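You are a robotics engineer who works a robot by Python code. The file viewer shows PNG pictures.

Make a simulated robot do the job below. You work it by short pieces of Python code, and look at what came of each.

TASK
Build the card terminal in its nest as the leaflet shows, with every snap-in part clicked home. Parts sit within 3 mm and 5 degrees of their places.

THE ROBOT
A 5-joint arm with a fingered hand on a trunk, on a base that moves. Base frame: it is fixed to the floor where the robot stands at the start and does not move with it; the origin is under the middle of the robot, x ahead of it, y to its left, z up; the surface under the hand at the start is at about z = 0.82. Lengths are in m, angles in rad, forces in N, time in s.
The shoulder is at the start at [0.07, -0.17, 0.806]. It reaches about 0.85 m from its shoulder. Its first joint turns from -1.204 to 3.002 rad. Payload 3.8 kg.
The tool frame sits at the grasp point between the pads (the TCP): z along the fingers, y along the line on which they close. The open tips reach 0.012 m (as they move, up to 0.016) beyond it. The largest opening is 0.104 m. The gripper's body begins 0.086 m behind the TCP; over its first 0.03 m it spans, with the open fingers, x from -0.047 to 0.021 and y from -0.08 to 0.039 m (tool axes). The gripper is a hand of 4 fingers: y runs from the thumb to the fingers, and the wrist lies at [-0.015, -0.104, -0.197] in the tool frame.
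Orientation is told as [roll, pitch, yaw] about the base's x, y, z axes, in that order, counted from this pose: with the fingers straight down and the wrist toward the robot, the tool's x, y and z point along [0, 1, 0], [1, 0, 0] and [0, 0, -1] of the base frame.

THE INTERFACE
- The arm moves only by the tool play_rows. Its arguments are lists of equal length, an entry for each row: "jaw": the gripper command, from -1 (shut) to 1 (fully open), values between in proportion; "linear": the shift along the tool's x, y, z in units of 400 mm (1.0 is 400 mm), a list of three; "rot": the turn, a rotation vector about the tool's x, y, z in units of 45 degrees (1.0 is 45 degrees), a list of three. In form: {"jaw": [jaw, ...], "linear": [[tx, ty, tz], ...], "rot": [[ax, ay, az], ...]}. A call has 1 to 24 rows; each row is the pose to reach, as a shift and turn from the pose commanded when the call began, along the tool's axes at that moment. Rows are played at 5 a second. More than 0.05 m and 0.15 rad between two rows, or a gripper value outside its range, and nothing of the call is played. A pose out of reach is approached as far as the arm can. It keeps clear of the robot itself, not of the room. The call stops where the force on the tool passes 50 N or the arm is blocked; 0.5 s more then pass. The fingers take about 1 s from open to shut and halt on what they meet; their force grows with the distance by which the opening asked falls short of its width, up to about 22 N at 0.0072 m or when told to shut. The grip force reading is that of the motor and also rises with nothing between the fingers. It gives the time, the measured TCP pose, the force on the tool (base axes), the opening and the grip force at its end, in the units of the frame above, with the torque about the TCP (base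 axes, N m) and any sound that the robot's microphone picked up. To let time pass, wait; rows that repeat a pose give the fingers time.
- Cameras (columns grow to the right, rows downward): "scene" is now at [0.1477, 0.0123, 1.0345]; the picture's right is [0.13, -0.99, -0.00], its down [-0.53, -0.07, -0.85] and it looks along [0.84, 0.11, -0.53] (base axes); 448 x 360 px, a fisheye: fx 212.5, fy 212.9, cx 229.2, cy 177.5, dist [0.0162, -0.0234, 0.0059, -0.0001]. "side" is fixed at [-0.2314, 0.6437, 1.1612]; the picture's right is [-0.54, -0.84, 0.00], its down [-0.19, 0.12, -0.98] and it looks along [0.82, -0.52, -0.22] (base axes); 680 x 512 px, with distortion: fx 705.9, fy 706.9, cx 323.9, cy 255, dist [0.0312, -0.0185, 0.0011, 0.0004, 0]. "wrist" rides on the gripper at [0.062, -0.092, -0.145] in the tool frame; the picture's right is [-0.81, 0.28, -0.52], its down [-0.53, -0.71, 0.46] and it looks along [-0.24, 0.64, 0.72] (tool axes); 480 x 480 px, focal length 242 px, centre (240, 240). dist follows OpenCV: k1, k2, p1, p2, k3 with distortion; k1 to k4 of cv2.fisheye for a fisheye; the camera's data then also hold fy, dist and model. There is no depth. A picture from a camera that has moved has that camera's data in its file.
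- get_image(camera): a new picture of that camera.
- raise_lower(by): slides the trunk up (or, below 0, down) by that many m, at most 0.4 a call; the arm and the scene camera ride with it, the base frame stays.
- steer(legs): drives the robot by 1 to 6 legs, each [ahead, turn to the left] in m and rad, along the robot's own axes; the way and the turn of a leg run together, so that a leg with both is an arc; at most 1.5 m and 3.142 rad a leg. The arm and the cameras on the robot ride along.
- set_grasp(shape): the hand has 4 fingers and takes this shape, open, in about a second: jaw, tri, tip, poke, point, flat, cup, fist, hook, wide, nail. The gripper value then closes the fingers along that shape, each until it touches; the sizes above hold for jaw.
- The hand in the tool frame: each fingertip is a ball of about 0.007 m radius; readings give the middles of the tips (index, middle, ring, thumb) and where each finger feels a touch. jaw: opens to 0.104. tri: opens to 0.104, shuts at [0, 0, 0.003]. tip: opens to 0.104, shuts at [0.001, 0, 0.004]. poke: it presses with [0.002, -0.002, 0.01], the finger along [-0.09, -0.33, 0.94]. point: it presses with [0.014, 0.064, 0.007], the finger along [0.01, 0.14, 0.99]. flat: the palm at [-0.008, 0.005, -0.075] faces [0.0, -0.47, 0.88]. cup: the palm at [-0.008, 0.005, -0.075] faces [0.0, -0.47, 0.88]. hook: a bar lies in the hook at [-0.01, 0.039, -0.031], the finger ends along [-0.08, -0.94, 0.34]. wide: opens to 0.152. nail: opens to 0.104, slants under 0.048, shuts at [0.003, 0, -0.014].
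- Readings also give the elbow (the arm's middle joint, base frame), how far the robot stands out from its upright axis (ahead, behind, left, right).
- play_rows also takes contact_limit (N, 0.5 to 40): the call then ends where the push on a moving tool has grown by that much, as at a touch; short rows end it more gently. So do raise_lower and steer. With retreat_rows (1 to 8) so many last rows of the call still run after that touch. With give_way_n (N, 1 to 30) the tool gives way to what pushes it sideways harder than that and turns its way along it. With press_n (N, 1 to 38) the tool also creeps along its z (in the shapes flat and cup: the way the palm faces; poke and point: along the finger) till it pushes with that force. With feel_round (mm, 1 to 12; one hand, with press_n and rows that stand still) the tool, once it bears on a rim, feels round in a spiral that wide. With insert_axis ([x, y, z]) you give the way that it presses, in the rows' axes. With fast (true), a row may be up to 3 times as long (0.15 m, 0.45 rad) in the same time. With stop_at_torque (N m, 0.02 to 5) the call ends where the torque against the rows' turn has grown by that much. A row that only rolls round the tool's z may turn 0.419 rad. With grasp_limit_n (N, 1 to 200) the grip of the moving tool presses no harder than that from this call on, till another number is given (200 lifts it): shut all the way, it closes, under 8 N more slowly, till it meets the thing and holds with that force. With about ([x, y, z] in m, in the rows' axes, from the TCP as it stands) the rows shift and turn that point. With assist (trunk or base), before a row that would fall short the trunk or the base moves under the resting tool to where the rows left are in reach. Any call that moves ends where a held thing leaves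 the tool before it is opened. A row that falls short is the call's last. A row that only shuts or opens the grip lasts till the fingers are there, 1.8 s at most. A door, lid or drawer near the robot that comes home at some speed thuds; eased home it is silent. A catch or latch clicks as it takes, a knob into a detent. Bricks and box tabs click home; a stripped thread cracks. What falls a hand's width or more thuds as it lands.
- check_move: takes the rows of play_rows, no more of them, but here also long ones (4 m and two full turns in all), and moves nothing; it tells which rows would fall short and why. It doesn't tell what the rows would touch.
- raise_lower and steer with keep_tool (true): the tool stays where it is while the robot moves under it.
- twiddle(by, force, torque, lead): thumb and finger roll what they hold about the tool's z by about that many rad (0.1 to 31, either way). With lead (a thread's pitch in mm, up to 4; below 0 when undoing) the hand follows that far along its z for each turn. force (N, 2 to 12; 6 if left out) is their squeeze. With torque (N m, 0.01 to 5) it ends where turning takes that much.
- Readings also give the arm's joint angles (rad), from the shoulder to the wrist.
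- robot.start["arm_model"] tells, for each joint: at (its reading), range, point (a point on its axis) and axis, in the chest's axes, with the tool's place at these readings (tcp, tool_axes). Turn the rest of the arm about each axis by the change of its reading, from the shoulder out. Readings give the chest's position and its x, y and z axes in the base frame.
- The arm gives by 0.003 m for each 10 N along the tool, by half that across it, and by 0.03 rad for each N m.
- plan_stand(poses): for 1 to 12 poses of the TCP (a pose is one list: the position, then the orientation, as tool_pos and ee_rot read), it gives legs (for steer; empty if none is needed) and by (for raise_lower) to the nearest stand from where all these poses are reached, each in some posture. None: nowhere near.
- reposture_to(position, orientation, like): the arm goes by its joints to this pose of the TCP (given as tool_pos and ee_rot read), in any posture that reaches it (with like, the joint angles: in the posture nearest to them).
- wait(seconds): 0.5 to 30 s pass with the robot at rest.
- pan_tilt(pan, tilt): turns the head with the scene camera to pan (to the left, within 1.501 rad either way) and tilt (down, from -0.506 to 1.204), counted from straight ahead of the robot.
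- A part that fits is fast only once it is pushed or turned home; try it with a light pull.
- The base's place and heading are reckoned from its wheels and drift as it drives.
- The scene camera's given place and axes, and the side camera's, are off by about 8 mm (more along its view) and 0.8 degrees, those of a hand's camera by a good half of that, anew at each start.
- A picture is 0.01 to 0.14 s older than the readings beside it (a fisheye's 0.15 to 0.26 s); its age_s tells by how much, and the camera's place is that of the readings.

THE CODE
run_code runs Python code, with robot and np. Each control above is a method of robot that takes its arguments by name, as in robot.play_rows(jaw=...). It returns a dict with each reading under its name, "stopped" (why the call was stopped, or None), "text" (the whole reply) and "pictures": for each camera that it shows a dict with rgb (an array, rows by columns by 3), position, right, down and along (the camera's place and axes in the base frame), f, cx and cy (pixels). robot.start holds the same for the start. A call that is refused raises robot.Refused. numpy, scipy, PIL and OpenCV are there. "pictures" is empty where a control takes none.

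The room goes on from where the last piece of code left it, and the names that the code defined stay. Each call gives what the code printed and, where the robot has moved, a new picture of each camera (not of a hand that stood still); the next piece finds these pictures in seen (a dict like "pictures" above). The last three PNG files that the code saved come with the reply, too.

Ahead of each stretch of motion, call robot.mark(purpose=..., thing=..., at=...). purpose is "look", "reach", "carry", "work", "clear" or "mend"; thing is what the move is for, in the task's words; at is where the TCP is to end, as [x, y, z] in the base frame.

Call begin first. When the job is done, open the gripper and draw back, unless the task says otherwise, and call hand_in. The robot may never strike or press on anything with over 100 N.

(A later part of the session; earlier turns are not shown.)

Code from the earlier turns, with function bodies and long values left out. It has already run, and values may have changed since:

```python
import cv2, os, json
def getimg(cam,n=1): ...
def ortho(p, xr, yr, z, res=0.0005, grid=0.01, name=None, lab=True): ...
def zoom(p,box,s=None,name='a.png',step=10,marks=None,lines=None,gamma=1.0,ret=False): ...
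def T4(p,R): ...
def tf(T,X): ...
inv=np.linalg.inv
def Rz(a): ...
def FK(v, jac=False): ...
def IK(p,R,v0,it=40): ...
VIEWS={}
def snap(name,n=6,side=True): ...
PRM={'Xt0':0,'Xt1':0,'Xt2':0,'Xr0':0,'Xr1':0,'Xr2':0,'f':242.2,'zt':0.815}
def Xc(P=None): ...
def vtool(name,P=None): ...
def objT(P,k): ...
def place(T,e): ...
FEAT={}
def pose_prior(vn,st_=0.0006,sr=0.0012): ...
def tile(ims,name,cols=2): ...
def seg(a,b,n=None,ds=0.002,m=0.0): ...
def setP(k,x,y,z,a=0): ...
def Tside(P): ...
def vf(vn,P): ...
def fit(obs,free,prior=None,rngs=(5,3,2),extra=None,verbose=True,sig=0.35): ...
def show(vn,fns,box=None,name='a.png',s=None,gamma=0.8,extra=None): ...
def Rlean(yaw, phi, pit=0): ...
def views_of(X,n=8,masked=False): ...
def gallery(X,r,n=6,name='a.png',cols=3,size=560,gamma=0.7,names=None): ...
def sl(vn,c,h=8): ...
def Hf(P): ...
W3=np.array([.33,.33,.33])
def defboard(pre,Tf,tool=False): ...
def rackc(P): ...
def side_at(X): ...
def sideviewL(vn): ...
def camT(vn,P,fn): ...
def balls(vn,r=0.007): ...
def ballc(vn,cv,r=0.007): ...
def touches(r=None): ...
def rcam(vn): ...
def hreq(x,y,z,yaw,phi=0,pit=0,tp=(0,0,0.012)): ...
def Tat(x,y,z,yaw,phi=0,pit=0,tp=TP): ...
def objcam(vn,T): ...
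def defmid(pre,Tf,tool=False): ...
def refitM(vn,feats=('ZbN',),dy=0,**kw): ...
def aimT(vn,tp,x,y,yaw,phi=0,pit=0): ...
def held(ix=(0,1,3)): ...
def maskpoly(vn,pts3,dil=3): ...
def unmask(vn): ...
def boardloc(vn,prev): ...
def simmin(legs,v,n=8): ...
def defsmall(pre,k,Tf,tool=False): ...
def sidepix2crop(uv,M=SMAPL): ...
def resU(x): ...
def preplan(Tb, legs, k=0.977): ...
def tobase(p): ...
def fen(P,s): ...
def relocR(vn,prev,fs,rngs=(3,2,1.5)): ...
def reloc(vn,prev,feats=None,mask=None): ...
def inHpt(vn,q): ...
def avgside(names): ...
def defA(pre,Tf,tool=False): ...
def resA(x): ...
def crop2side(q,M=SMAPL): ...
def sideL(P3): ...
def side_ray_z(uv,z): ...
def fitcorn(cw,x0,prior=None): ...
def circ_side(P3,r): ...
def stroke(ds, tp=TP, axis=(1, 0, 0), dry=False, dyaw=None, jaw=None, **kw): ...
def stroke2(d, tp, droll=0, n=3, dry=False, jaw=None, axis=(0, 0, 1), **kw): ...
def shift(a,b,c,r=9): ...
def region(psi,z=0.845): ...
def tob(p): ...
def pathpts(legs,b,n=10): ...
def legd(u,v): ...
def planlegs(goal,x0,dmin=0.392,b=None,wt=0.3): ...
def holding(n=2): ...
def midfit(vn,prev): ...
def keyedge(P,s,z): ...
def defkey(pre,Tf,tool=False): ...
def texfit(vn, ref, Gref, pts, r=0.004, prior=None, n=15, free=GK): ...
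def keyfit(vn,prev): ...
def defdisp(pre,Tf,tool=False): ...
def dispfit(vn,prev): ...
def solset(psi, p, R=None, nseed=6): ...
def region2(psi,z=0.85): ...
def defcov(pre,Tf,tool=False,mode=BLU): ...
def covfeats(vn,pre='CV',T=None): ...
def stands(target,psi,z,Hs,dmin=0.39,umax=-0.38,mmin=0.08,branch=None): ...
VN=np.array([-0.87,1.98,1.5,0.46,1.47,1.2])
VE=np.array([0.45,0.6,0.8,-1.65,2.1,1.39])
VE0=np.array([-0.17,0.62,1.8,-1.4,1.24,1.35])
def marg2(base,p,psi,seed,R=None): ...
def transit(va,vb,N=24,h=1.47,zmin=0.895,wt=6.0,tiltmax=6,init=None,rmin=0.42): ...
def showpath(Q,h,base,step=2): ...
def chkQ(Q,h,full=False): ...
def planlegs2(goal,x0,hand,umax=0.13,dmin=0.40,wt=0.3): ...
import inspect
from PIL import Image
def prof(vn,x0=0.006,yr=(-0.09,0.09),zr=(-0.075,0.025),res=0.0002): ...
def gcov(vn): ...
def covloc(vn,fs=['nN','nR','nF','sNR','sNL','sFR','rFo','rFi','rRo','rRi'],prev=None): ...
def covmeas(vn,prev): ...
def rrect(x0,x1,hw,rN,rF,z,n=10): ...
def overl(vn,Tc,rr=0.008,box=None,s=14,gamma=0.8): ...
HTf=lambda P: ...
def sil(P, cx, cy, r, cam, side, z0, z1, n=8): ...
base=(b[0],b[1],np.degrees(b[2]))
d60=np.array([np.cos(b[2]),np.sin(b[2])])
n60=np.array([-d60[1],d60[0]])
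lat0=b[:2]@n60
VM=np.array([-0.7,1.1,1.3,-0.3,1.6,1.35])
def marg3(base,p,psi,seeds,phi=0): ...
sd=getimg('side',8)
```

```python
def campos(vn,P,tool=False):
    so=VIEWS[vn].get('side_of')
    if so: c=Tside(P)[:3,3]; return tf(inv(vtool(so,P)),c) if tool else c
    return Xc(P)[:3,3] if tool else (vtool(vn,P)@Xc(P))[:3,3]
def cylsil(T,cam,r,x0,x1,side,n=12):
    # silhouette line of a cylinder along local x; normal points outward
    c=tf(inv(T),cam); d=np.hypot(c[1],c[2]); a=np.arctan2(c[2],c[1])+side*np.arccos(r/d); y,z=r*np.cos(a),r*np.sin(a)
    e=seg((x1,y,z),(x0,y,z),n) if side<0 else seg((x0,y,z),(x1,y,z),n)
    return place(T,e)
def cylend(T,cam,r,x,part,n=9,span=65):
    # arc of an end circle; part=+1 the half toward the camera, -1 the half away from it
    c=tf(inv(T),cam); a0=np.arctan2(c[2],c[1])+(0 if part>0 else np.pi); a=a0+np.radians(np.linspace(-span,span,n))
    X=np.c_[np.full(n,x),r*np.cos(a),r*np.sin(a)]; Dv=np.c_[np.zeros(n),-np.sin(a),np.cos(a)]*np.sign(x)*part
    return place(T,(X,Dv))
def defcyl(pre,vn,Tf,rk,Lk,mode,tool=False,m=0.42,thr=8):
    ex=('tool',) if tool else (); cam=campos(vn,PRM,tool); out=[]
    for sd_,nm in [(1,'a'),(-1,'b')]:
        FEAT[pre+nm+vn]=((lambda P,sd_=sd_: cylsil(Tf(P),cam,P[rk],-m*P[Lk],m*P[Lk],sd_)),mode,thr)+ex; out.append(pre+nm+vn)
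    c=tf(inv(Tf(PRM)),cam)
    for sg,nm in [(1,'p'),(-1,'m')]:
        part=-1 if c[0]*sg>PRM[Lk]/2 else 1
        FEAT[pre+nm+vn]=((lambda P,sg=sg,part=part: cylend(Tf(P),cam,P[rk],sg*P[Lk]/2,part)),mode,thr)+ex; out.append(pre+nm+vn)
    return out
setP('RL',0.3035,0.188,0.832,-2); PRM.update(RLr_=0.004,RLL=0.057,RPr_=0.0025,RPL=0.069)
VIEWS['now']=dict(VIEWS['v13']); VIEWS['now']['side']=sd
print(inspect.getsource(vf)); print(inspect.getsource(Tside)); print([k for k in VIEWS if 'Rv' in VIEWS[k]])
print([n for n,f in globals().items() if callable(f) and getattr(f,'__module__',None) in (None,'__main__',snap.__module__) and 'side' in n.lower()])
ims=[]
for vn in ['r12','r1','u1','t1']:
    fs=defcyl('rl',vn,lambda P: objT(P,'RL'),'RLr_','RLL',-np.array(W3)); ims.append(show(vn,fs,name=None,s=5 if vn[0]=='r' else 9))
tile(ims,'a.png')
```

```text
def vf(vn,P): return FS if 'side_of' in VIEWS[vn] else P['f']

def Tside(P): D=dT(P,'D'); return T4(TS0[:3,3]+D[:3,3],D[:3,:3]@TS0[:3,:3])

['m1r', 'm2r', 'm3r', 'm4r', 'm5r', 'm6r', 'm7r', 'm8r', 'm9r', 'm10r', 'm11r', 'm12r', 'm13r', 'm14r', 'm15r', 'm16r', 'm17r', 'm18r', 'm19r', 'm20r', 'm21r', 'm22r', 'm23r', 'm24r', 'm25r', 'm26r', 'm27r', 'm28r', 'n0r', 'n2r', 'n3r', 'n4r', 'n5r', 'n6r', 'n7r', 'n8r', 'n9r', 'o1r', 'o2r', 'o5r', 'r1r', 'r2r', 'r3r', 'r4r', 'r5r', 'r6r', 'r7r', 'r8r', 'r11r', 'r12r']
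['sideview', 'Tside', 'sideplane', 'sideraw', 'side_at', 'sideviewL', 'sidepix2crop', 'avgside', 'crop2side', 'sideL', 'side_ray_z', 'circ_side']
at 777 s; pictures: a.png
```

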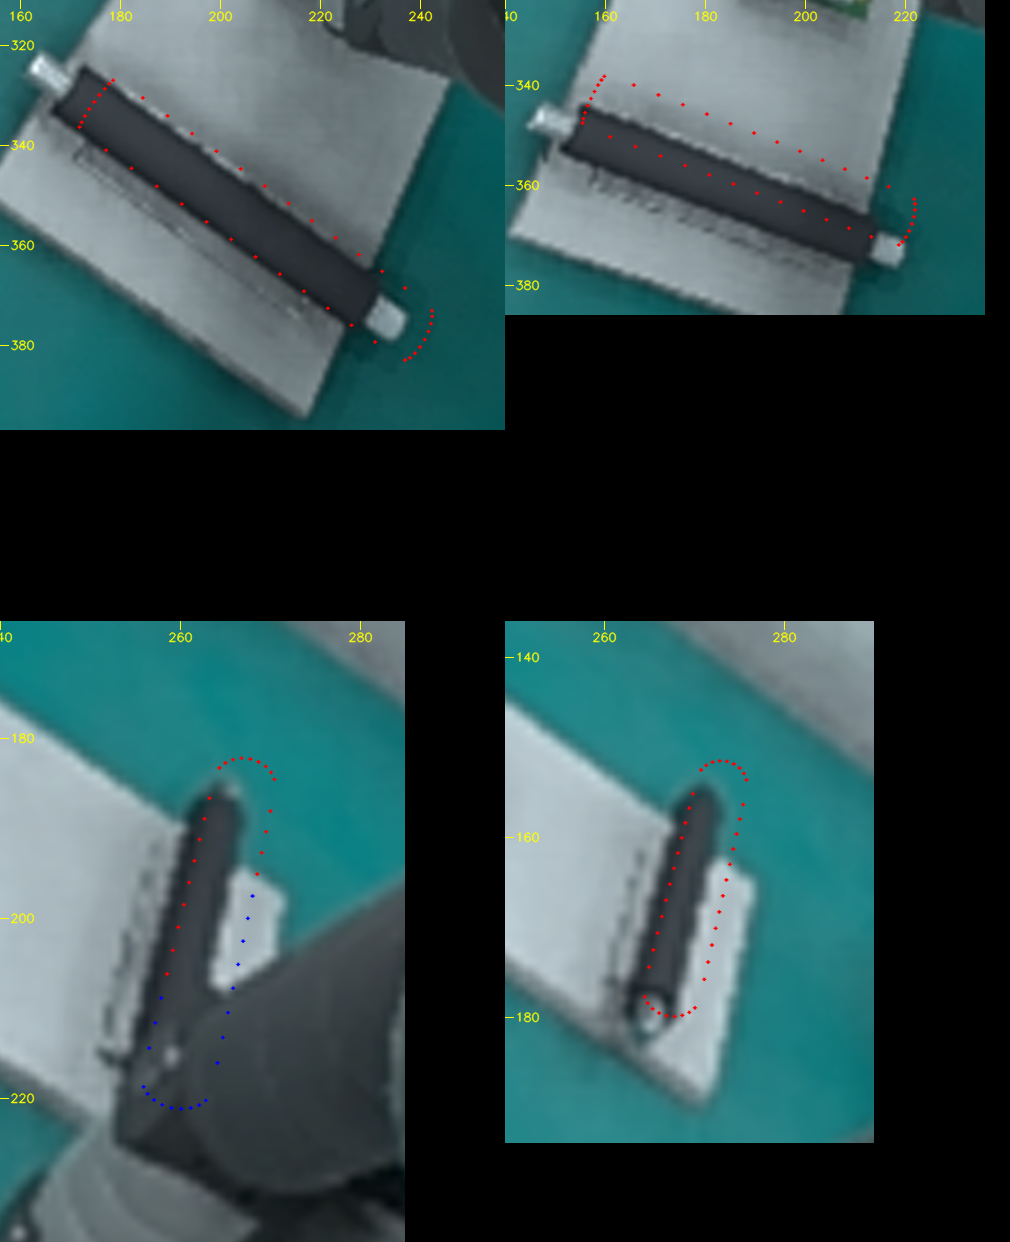

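```python
RvP,mP=side_at((0.27,0.13,0.83))
def sideP(vn,img=None,tag='p',Rv=None,m=None):
    img=VIEWS[vn]['side']['rgb'] if img is None else img; Rv=RvP if Rv is None else Rv; m=mP if m is None else m
    VIEWS[vn+tag]={'rgb':cv2.remap(img,m[...,0],m[...,1],cv2.INTER_CUBIC),'side_of':vn,'mask':np.zeros((480,480),np.uint8),'Rv':T4([0,0,0],Rv)}; return vn+tag
sp=sideP('now')
setP('RL',0.301,0.189,0.830,-2); PRM.update(RLr_=0.0035,RLL=0.055)
YF=['YtF','YtL','YtR','YbN']
obs=[]; 
for vn in ['r12','t1',sp]:
    fs=defcyl('rl',vn,lambda P: objT(P,'RL'),'RLr_','RLL',-np.array(W3)); obs+=[(vn,f) for f in (fs if vn=='r12' else fs[:2])]
vp={}
for vn in ['r12','t1']:
    for k,(m_,s_) in pose_prior(vn,0.003,0.001).items(): vp[k]=(PRM.get(k,0),s_)
Y0={k:PRM[k] for k in ['Yx','Yy','Ya']}; save_={k:PRM.get(k,0) for k in vp}
obs+=[(vn,f) for vn in ['r12','t1',sp] for f in (['YtF','YtR','YbN'] if vn=='r12' else ['YtF','YtL','YtR','YbN'] if vn=='t1' else ['YtF','YtR','YbN'])]
fit(obs,['RLx','RLy','RLz','RLa','RLr_','RLL','Yx','Yy','Ya']+list(vp),vp,rngs=(4,3,2,1.5))
print(PRM['RLr_'],PRM['RLL'])
tile([show(vn,[f for v_,f in obs if v_==vn and f.startswith('rl')]+['YtR'],name=None,s=6 if vn=='r12' else 10) for vn in ['r12','t1',sp]],'a.png')
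```

```text
code555:7: RuntimeWarning: invalid value encountered in arccos
  c=tf(inv(T),cam); d=np.hypot(c[1],c[2]); a=np.arctan2(c[2],c[1])+side*np.arccos(r/d); y,z=r*np.cos(a),r*np.sin(a)
code20:49: RuntimeWarning: invalid value encountered in cast
  ii=np.clip(tg.round().astype(int),0,479); ok&=handmask(p)[ii[:,1],ii[:,0]]==0
r12:rlar12 0/12 0.00 | r12:rlbr12 0/12 0.00 | r12:rlpr12 0/9 0.00 | r12:rlmr12 0/9 0.00 | t1:rlat1 0/12 0.00 | t1:rlbt1 0/12 0.00 | nowp:rlanowp 0/12 0.00 | nowp:rlbnowp 0/12 0.00 | r12:YtF 10/36 0.12 | r12:YtR 12/12 0.40 | r12:YbN 35/36 0.11 | t1:YtF 35/36 0.47 | t1:YtL 12/12 0.10 | t1:YtR 12/12 0.13 | t1:YbN 36/36 0.44 | nowp:YtF 33/36 0.60 | nowp:YtR 8/12 0.24 | nowp:YbN 23/36 1.11
RLx=301.38(0.00)  RLy=498304.08(0.00)  RLz=794720.41(0.00)  RLa=-51498.04(0.00)  RLr_=-1758090.89(0.00)  RLL=-743694.52(0.00)  Yx=303.82(0.29)  Yy=263.01(0.45)  Ya=-2.21(0.11)
-1758.0908919694944 -743.6945225844794
code60:46: RuntimeWarning: invalid value encountered in cast
  if box is None: box=np.clip(np.r_[A.min(0)-15,A.max(0)+15],0,480).astype(int)
code60:51: RuntimeWarning: invalid value encountered in cast
  c=(q-[x0,y0])*s; ii=np.clip(q.round().astype(int),0,479)
Traceback (most recent call last):
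  File "code557", line 18, in <module>
    tile([show(vn,[f for v_,f in obs if v_==vn and f.startswith('rl')]+['YtR'],name=None,s=6 if vn=='r12' else 10) for vn in ['r12','t1',sp]],'a.png')
          ~~~~^^^^^^^^^^^^^^^^^^^^^^^^^^^^^^^^^^^^^^^^^^^^^^^^^^^^^^^^^^^^^^^^^^^^^^^^^^^^^^^^^^^^^^^^^^^^^^^^^^^^
  File "code60", line 52, in show
    cv2.circle(o,(int(c[0]*16),int(c[1]*16)),20,(255,0,0) if hm[ii[1],ii[0]]==0 else (0,0,255),-1,cv2.LINE_AA,4)
                  ~~~^^^^^^^^^
ValueError: cannot convert float NaN to integer
at 777 s; pictures: none, as the robot has not moved
```

```python
def orient(X,Dv,out,c):
    s=np.sign((np.cross(X-c,Dv)*out).sum(1)); return X,Dv*s[:,None]
def cylsil(T,cam,r,x0,x1,side,n=12):
    c=tf(inv(T),cam); d=np.hypot(c[1],c[2]); a=np.arctan2(c[2],c[1])+side*np.arccos(np.clip(r/d,-1,1)); y,z=r*np.cos(a),r*np.sin(a)
    X,Dv=seg((x0,y,z),(x1,y,z),n); return place(T,orient(X,Dv,np.array([0,np.cos(a),np.sin(a)]),c))
def cylend(T,cam,r,x,part,n=9,span=60):
    c=tf(inv(T),cam); a0=np.arctan2(c[2],c[1])+(0 if part>0 else np.pi); a=a0+np.radians(np.linspace(-span,span,n))
    X=np.c_[np.full(n,x),r*np.cos(a),r*np.sin(a)]; Dv=np.c_[np.zeros(n),-np.sin(a),np.cos(a)]
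    return place(T,orient(X,Dv,np.array([np.sign(x),0,0]),c))
PRM.update(save_); PRM.update(Y0)
setP('RL',0.301,0.189,0.830,-2); PRM.update(RLr_=0.0035,RLL=0.055)
obs=[]
for vn in ['r12','t1',sp]:
    fs=defcyl('rl',vn,lambda P: objT(P,'RL'),'RLr_','RLL',-np.array(W3)); obs+=[(vn,f) for f in (fs if vn=='r12' else fs[:2])]
obs+=[(vn,f) for vn in ['r12','t1',sp] for f in (['YtF','YtR','YbN'] if vn=='r12' else ['YtF','YtL','YtR','YbN'] if vn=='t1' else ['YtF','YtR'])]
pr=dict(vp); pr.update({k:(PRM[k],0.005) for k in ['RLx','RLy','RLz','RLL','Yx','Yy']}); pr.update(RLr_=(0.0035,0.001),RLa=(PRM['RLa'],0.05),Ya=(PRM['Ya'],0.02))
fit(obs,list(pr),pr,rngs=(4,3,2,1.5))
print(PRM['RLr_'],PRM['RLL'])
tile([show(vn,[f for v_,f in obs if v_==vn and f.startswith('rl')]+['YtR'],name=None,s=6 if vn=='r12' else 10) for vn in ['r12','t1',sp]],'a.png')
```

```text
r12:rlar12 12/12 0.12 | r12:rlbr12 12/12 0.17 | r12:rlpr12 6/9 0.18 | r12:rlmr12 9/9 0.29 | t1:rlat1 12/12 0.06 | t1:rlbt1 12/12 0.07 | nowp:rlanowp 12/12 0.15 | nowp:rlbnowp 12/12 0.19 | r12:YtF 10/36 0.12 | r12:YtR 12/12 0.40 | r12:YbN 35/36 0.11 | t1:YtF 35/36 0.47 | t1:YtL 12/12 0.09 | t1:YtR 12/12 0.12 | t1:YbN 36/36 0.44 | nowp:YtF 29/36 0.11 | nowp:YtR 4/12 0.66
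RLx=300.75(0.37)  RLy=191.43(0.47)  RLz=827.34(0.30)  RLL=53.39(0.33)  Yx=303.57(0.32)  Yy=267.27(0.51)  RLr_=3.82(0.06)  RLa=-2.06(0.30)  Ya=-2.22(0.11)
0.0038164307673743633 0.05338965221104845
at 777 s; pictures: a.png
```

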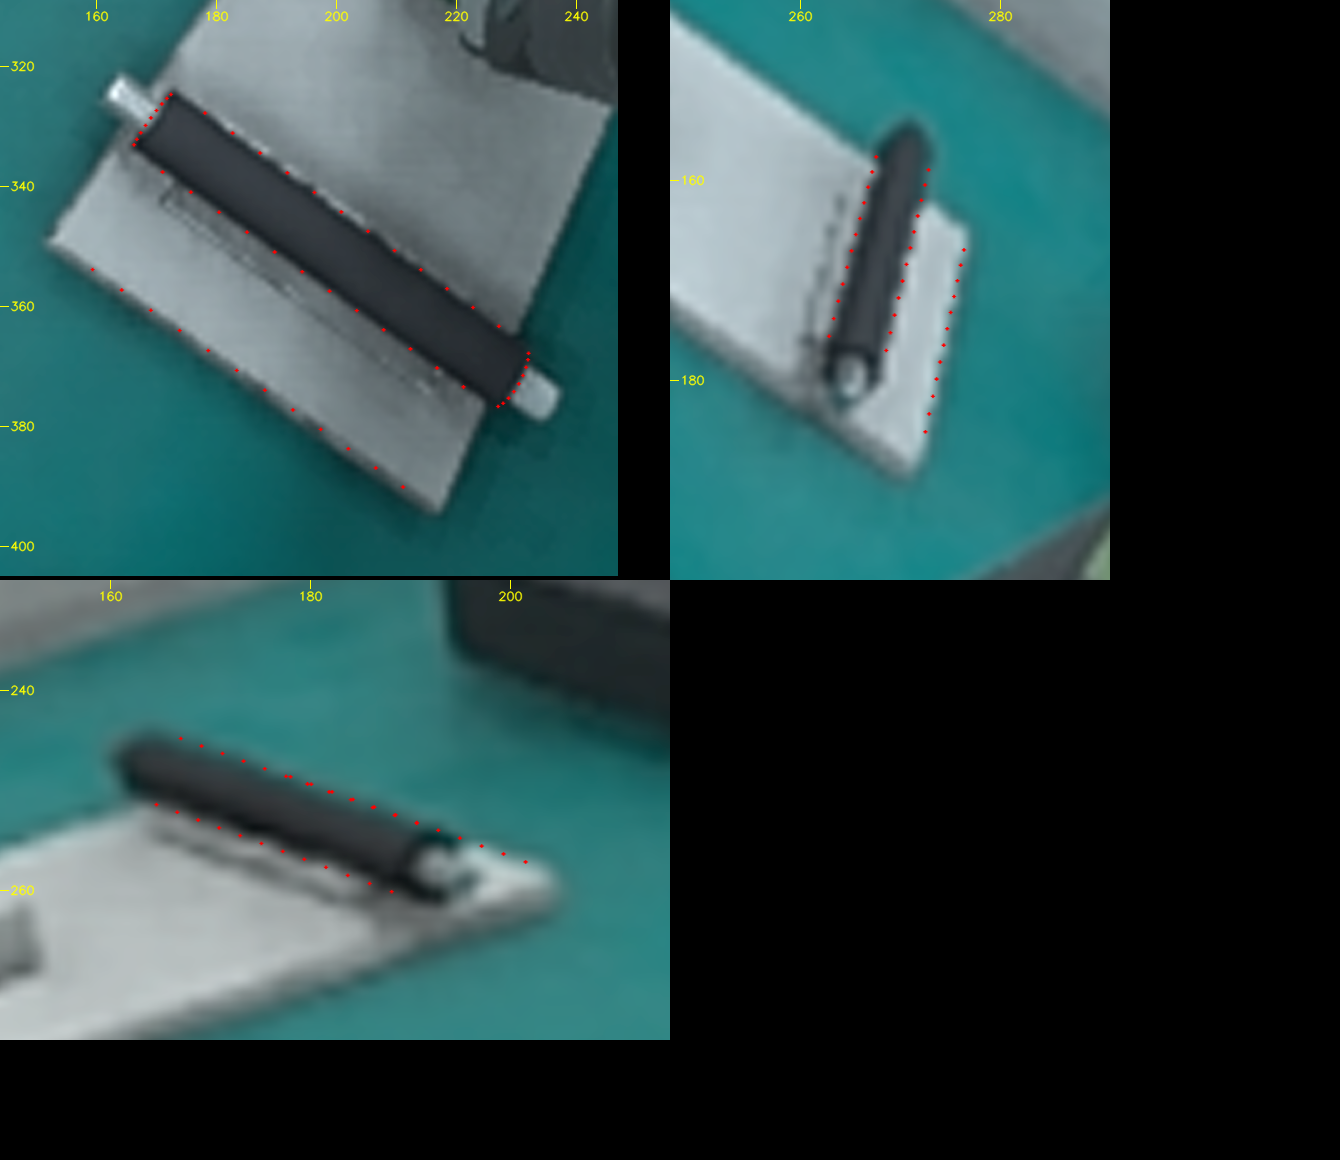

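```python
c=objcam('r12',objT(PRM,'RL'))
o=ortho(c,(-0.04,0.04),(-0.02,0.02),0.0,res=0.0001,grid=0.005); Image.fromarray(np.rot90(o)).save('a.png')
gallery(np.array([0.0485,-0.031,0.857]),0.022,n=12,cols=4,size=430,name='b.png')
gallery(np.array([0.0485,0.031,0.857]),0.022,n=12,cols=4,size=430,name='c.png')
```

```text
(0.101, 'g2', array([ 68., 282.]), array([  37.,   23., -117.]))
(0.128, 'b8', array([148., 335.]), array([ -34.,   19., -140.]))
(0.135, 'b10', array([141., 333.]), array([ -35.,   16., -149.]))
(0.135, 'g1', array([ 69., 311.]), array([  34.,   24., -165.]))
(0.14, 'b9', array([143., 339.]), array([ -35.,   20., -156.]))
(0.149, 'b7', array([140., 340.]), array([ -36.,   20., -168.]))
(0.153, 'l9', array([303., 451.]), array([ 140.,   12., -151.]))
(0.156, 'f5', array([ 89., 343.]), array([  31.,  146., -125.]))
(0.162, 'l8', array([290., 448.]), array([ 141.,   12., -164.]))
(0.163, 'f6', array([128., 334.]), array([  30.,  131., -133.]))
(0.165, 'f7', array([107., 335.]), array([  32.,  146., -132.]))
(0.165, 'l7', array([284., 445.]), array([ 140.,   13., -168.]))
(0.097, 'e2', array([142., 436.]), array([  34.,   -4., -126.]))
(0.097, 'e3', array([142., 436.]), array([  34.,   -4., -126.]))
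(0.112, 'e1', array([132., 428.]), array([  33.,   -3., -146.]))
(0.143, 'b8', array([243., 380.]), array([ -34.,   81., -140.]))
(0.147, 'e5', array([191., 383.]), array([  67.,   -3., -160.]))
(0.15, 'b10', array([232., 376.]), array([ -35.,   78., -149.]))
(0.155, 'b9', array([231., 380.]), array([ -35.,   82., -156.]))
(0.159, 'i7', array([199., 281.]), array([  95.,  -36., -128.]))
(0.162, 'i6', array([195., 284.]), array([  94.,  -39., -133.]))
(0.164, 'b7', array([223., 378.]), array([ -36.,   82., -168.]))
(0.168, 'e4', array([110., 419.]), array([  34.,   -4., -224.]))
(0.175, 'i5', array([175., 303.]), array([  84.,  -44., -162.]))
at 777 s; pictures: a.png, b.png, c.png
```

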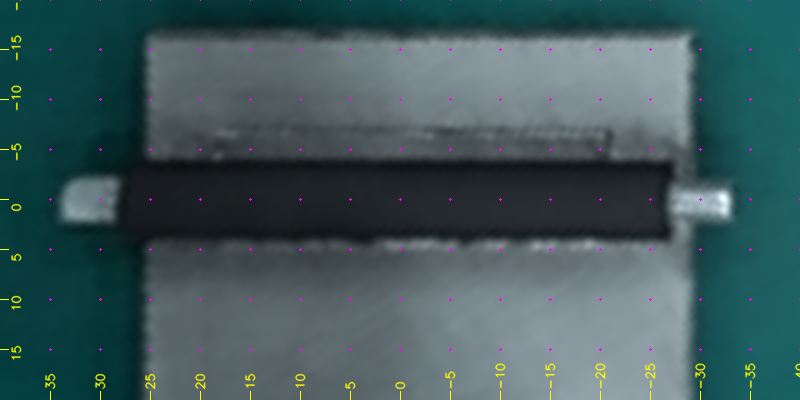

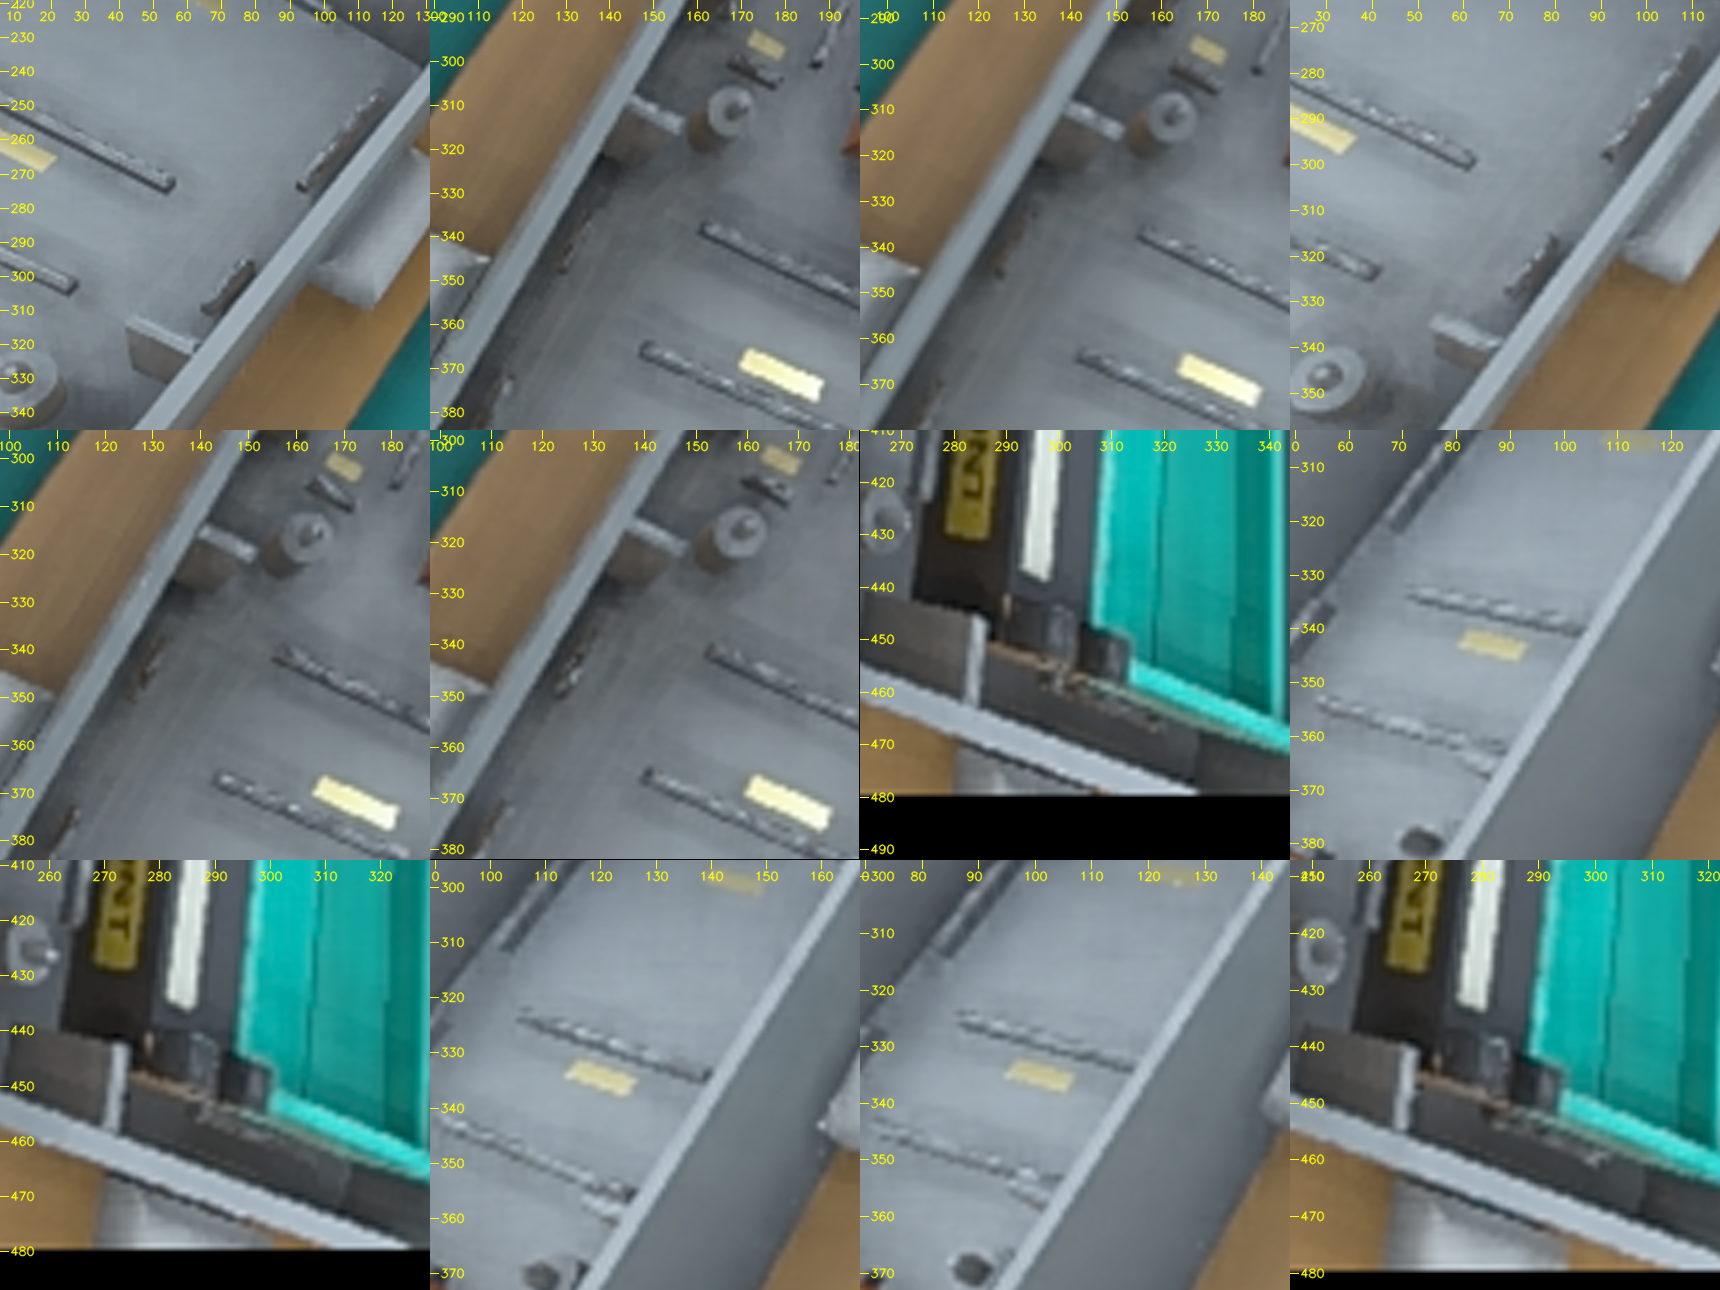

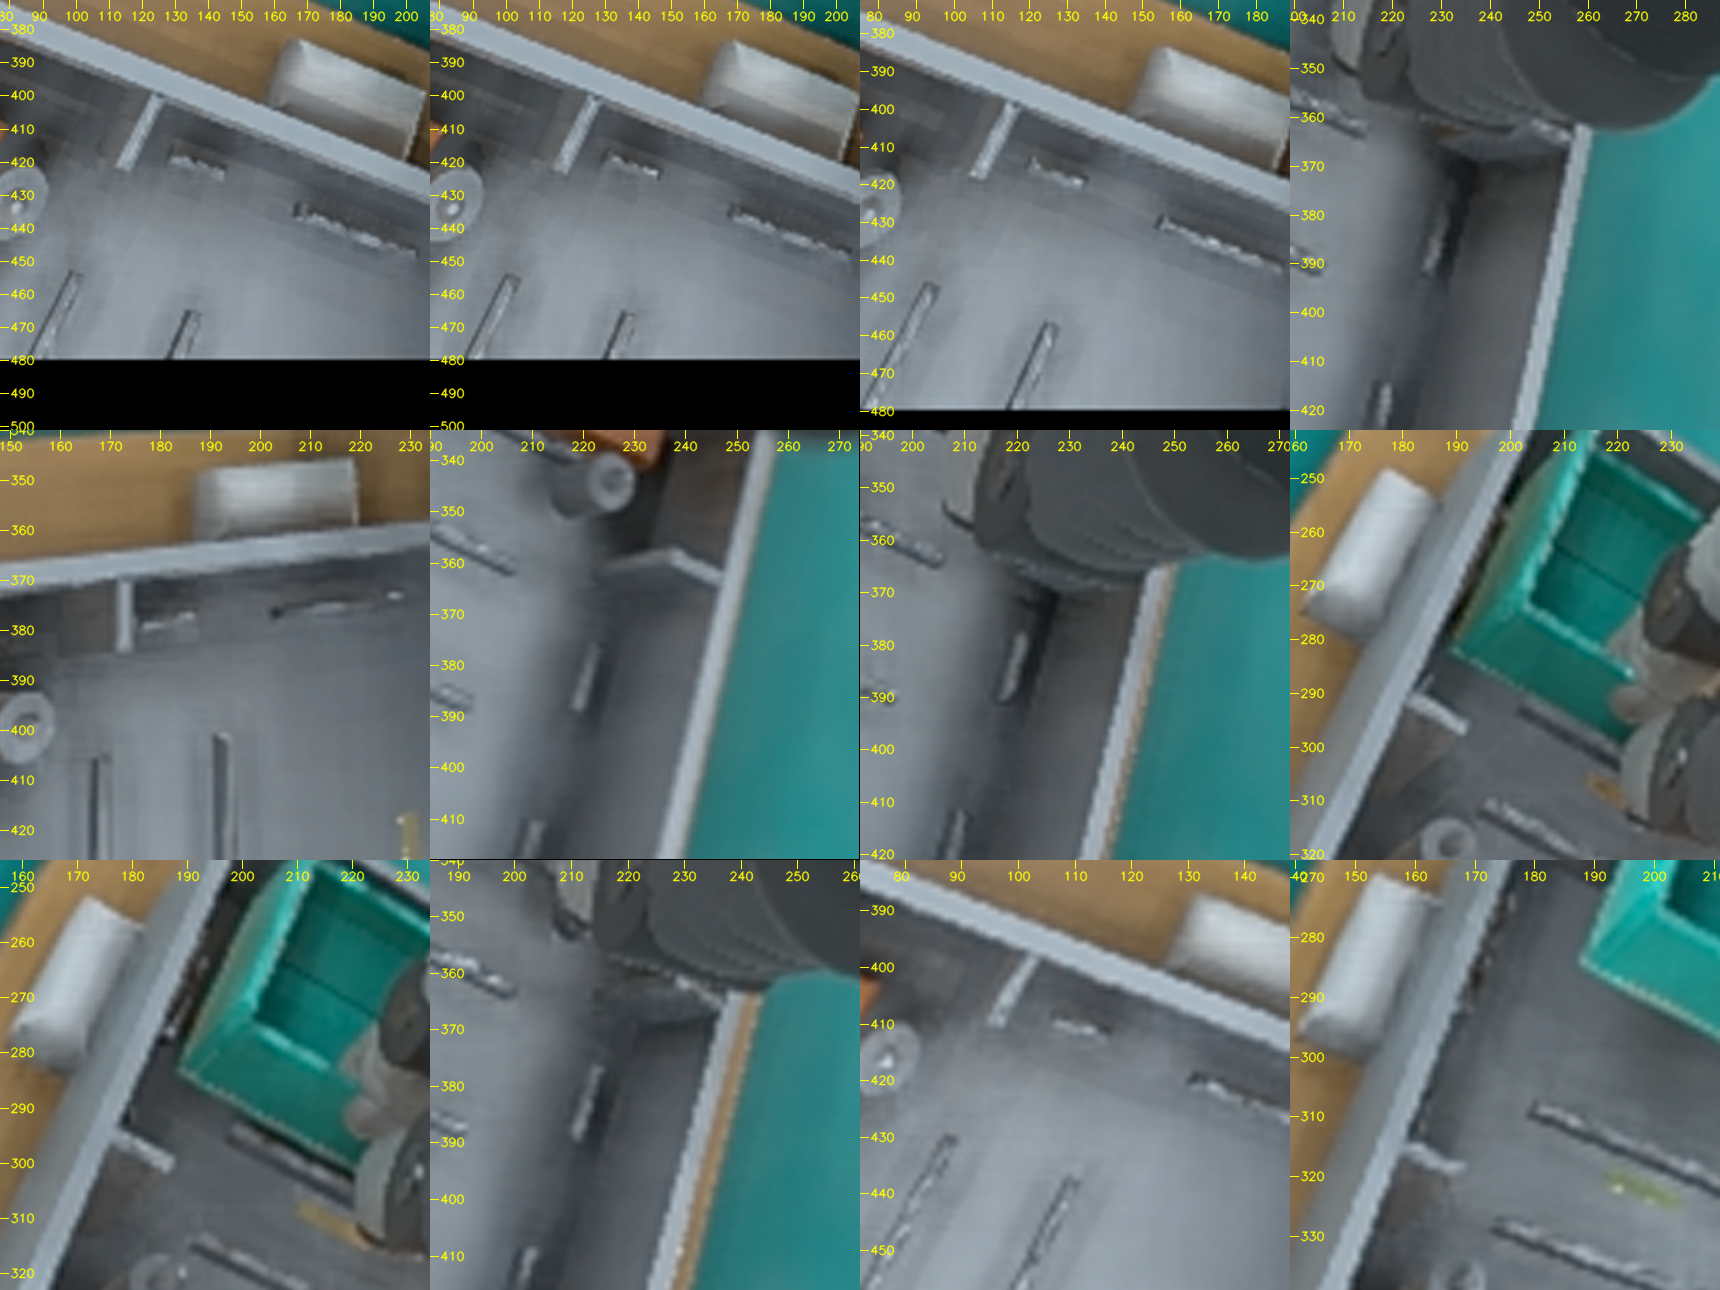

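```python
print([k for k in VIEWS if k[0] in 'ijk' and 'side_of' not in VIEWS[k]])
late=[k for k in VIEWS if k[0] in 'jklmnorstuv' and 'side_of' not in VIEWS[k]]
gallery(np.array([0.0485,-0.031,0.857]),0.018,n=16,cols=4,size=430,name='b.png',names=late[::2],gamma=0.5)
gallery(np.array([0.0485,0.031,0.857]),0.018,n=16,cols=4,size=430,name='c.png',names=late[::2],gamma=0.5)
print({k:round(PRM[k]*1000,1) for k in PRM if k[:2] in('PH','HD','P1','P0','PR','W1','WL')})
```

```text
['i1', 'i2', 'i3', 'i4', 'i5', 'i6', 'i7', 'i8', 'j1', 'j2', 'j3', 'j4', 'j5', 'j6', 'j7', 'j8', 'j9', 'j10', 'j11', 'j12', 'k0', 'k1', 'k2', 'k3', 'k4', 'k5', 'k6', 'k7', 'k8', 'k9', 'k10', 'k11', 'k12']
(0.162, 'l8', array([290., 448.]), array([ 141.,   12., -164.]))
(0.176, 'j9', array([202., 272.]), array([ -92.,   29., -152.]))
(0.176, 'n16', array([317., 386.]), array([ 138.,   57., -152.]))
(0.177, 'n14', array([319., 384.]), array([ 140.,   58., -152.]))
(0.179, 'j11', array([200., 277.]), array([ -92.,   30., -157.]))
(0.181, 'r16', array([273., 351.]), array([ 100.,   76., -156.]))
(0.183, 'n12', array([319., 382.]), array([ 144.,   60., -155.]))
(0.184, 'o16', array([301., 373.]), array([ 143.,  -46., -155.]))
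(0.186, 'r14', array([267., 350.]), array([  99.,   77., -162.]))
(0.188, 'm32', array([302., 384.]), array([ 144.,   57., -161.]))
(0.188, 'v13', array([287., 382.]), array([ 132.,   52., -170.]))
(0.189, 'j7', array([192., 280.]), array([ -92.,   31., -169.]))
(0.193, 'v9', array([301., 380.]), array([ 143.,   60., -168.]))
(0.194, 'o18', array([293., 343.]), array([ 149.,  -21., -154.]))
(0.196, 'm0', array([252., 439.]), array([ 141.,   12., -211.]))
(0.197, 'o8', array([292., 336.]), array([ 149.,  -18., -156.]))
(0.192, 'j11', array([265., 319.]), array([ -92.,   92., -157.]))
(0.202, 'l8', array([299., 353.]), array([ 141.,   74., -164.]))
(0.211, 's20', array([235., 202.]), array([ 152.,  -13., -149.]))
(0.211, 'u5', array([213., 243.]), array([ 131.,  -32., -164.]))
(0.213, 's18', array([235., 204.]), array([ 152.,  -14., -151.]))
(0.213, 'u7', array([213., 242.]), array([ 133.,  -32., -165.]))
(0.213, 'u9', array([213., 242.]), array([ 132.,  -32., -165.]))
(0.217, 's22', array([232., 208.]), array([ 151.,  -12., -158.]))
(0.218, 't0', array([376., 427.]), array([  33., -246., -170.]))
(0.228, 's14', array([222., 214.]), array([ 164.,  -29., -158.]))
(0.236, 'm0', array([266., 359.]), array([ 141.,   74., -211.]))
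(0.251, 'k0', array([326., 402.]), array([ -81.,  220., -211.]))
(0.252, 't10', array([234., 197.]), array([ 196.,  -29., -163.]))
(0.253, 't12', array([233., 196.]), array([ 196.,  -30., -163.]))
(0.254, 's16', array([214., 235.]), array([ 153.,  -15., -204.]))
(0.255, 't14', array([227., 201.]), array([ 193.,  -27., -170.]))
{'PH': np.float64(20.1), 'P1x': np.float64(48.2), 'P1y': np.float64(-0.3), 'P1z': np.float64(2.9), 'P1a': np.float64(3144.2), 'P1p': 0, 'P1r': np.float64(0.2)}
at 777 s; pictures: b.png, c.png
```

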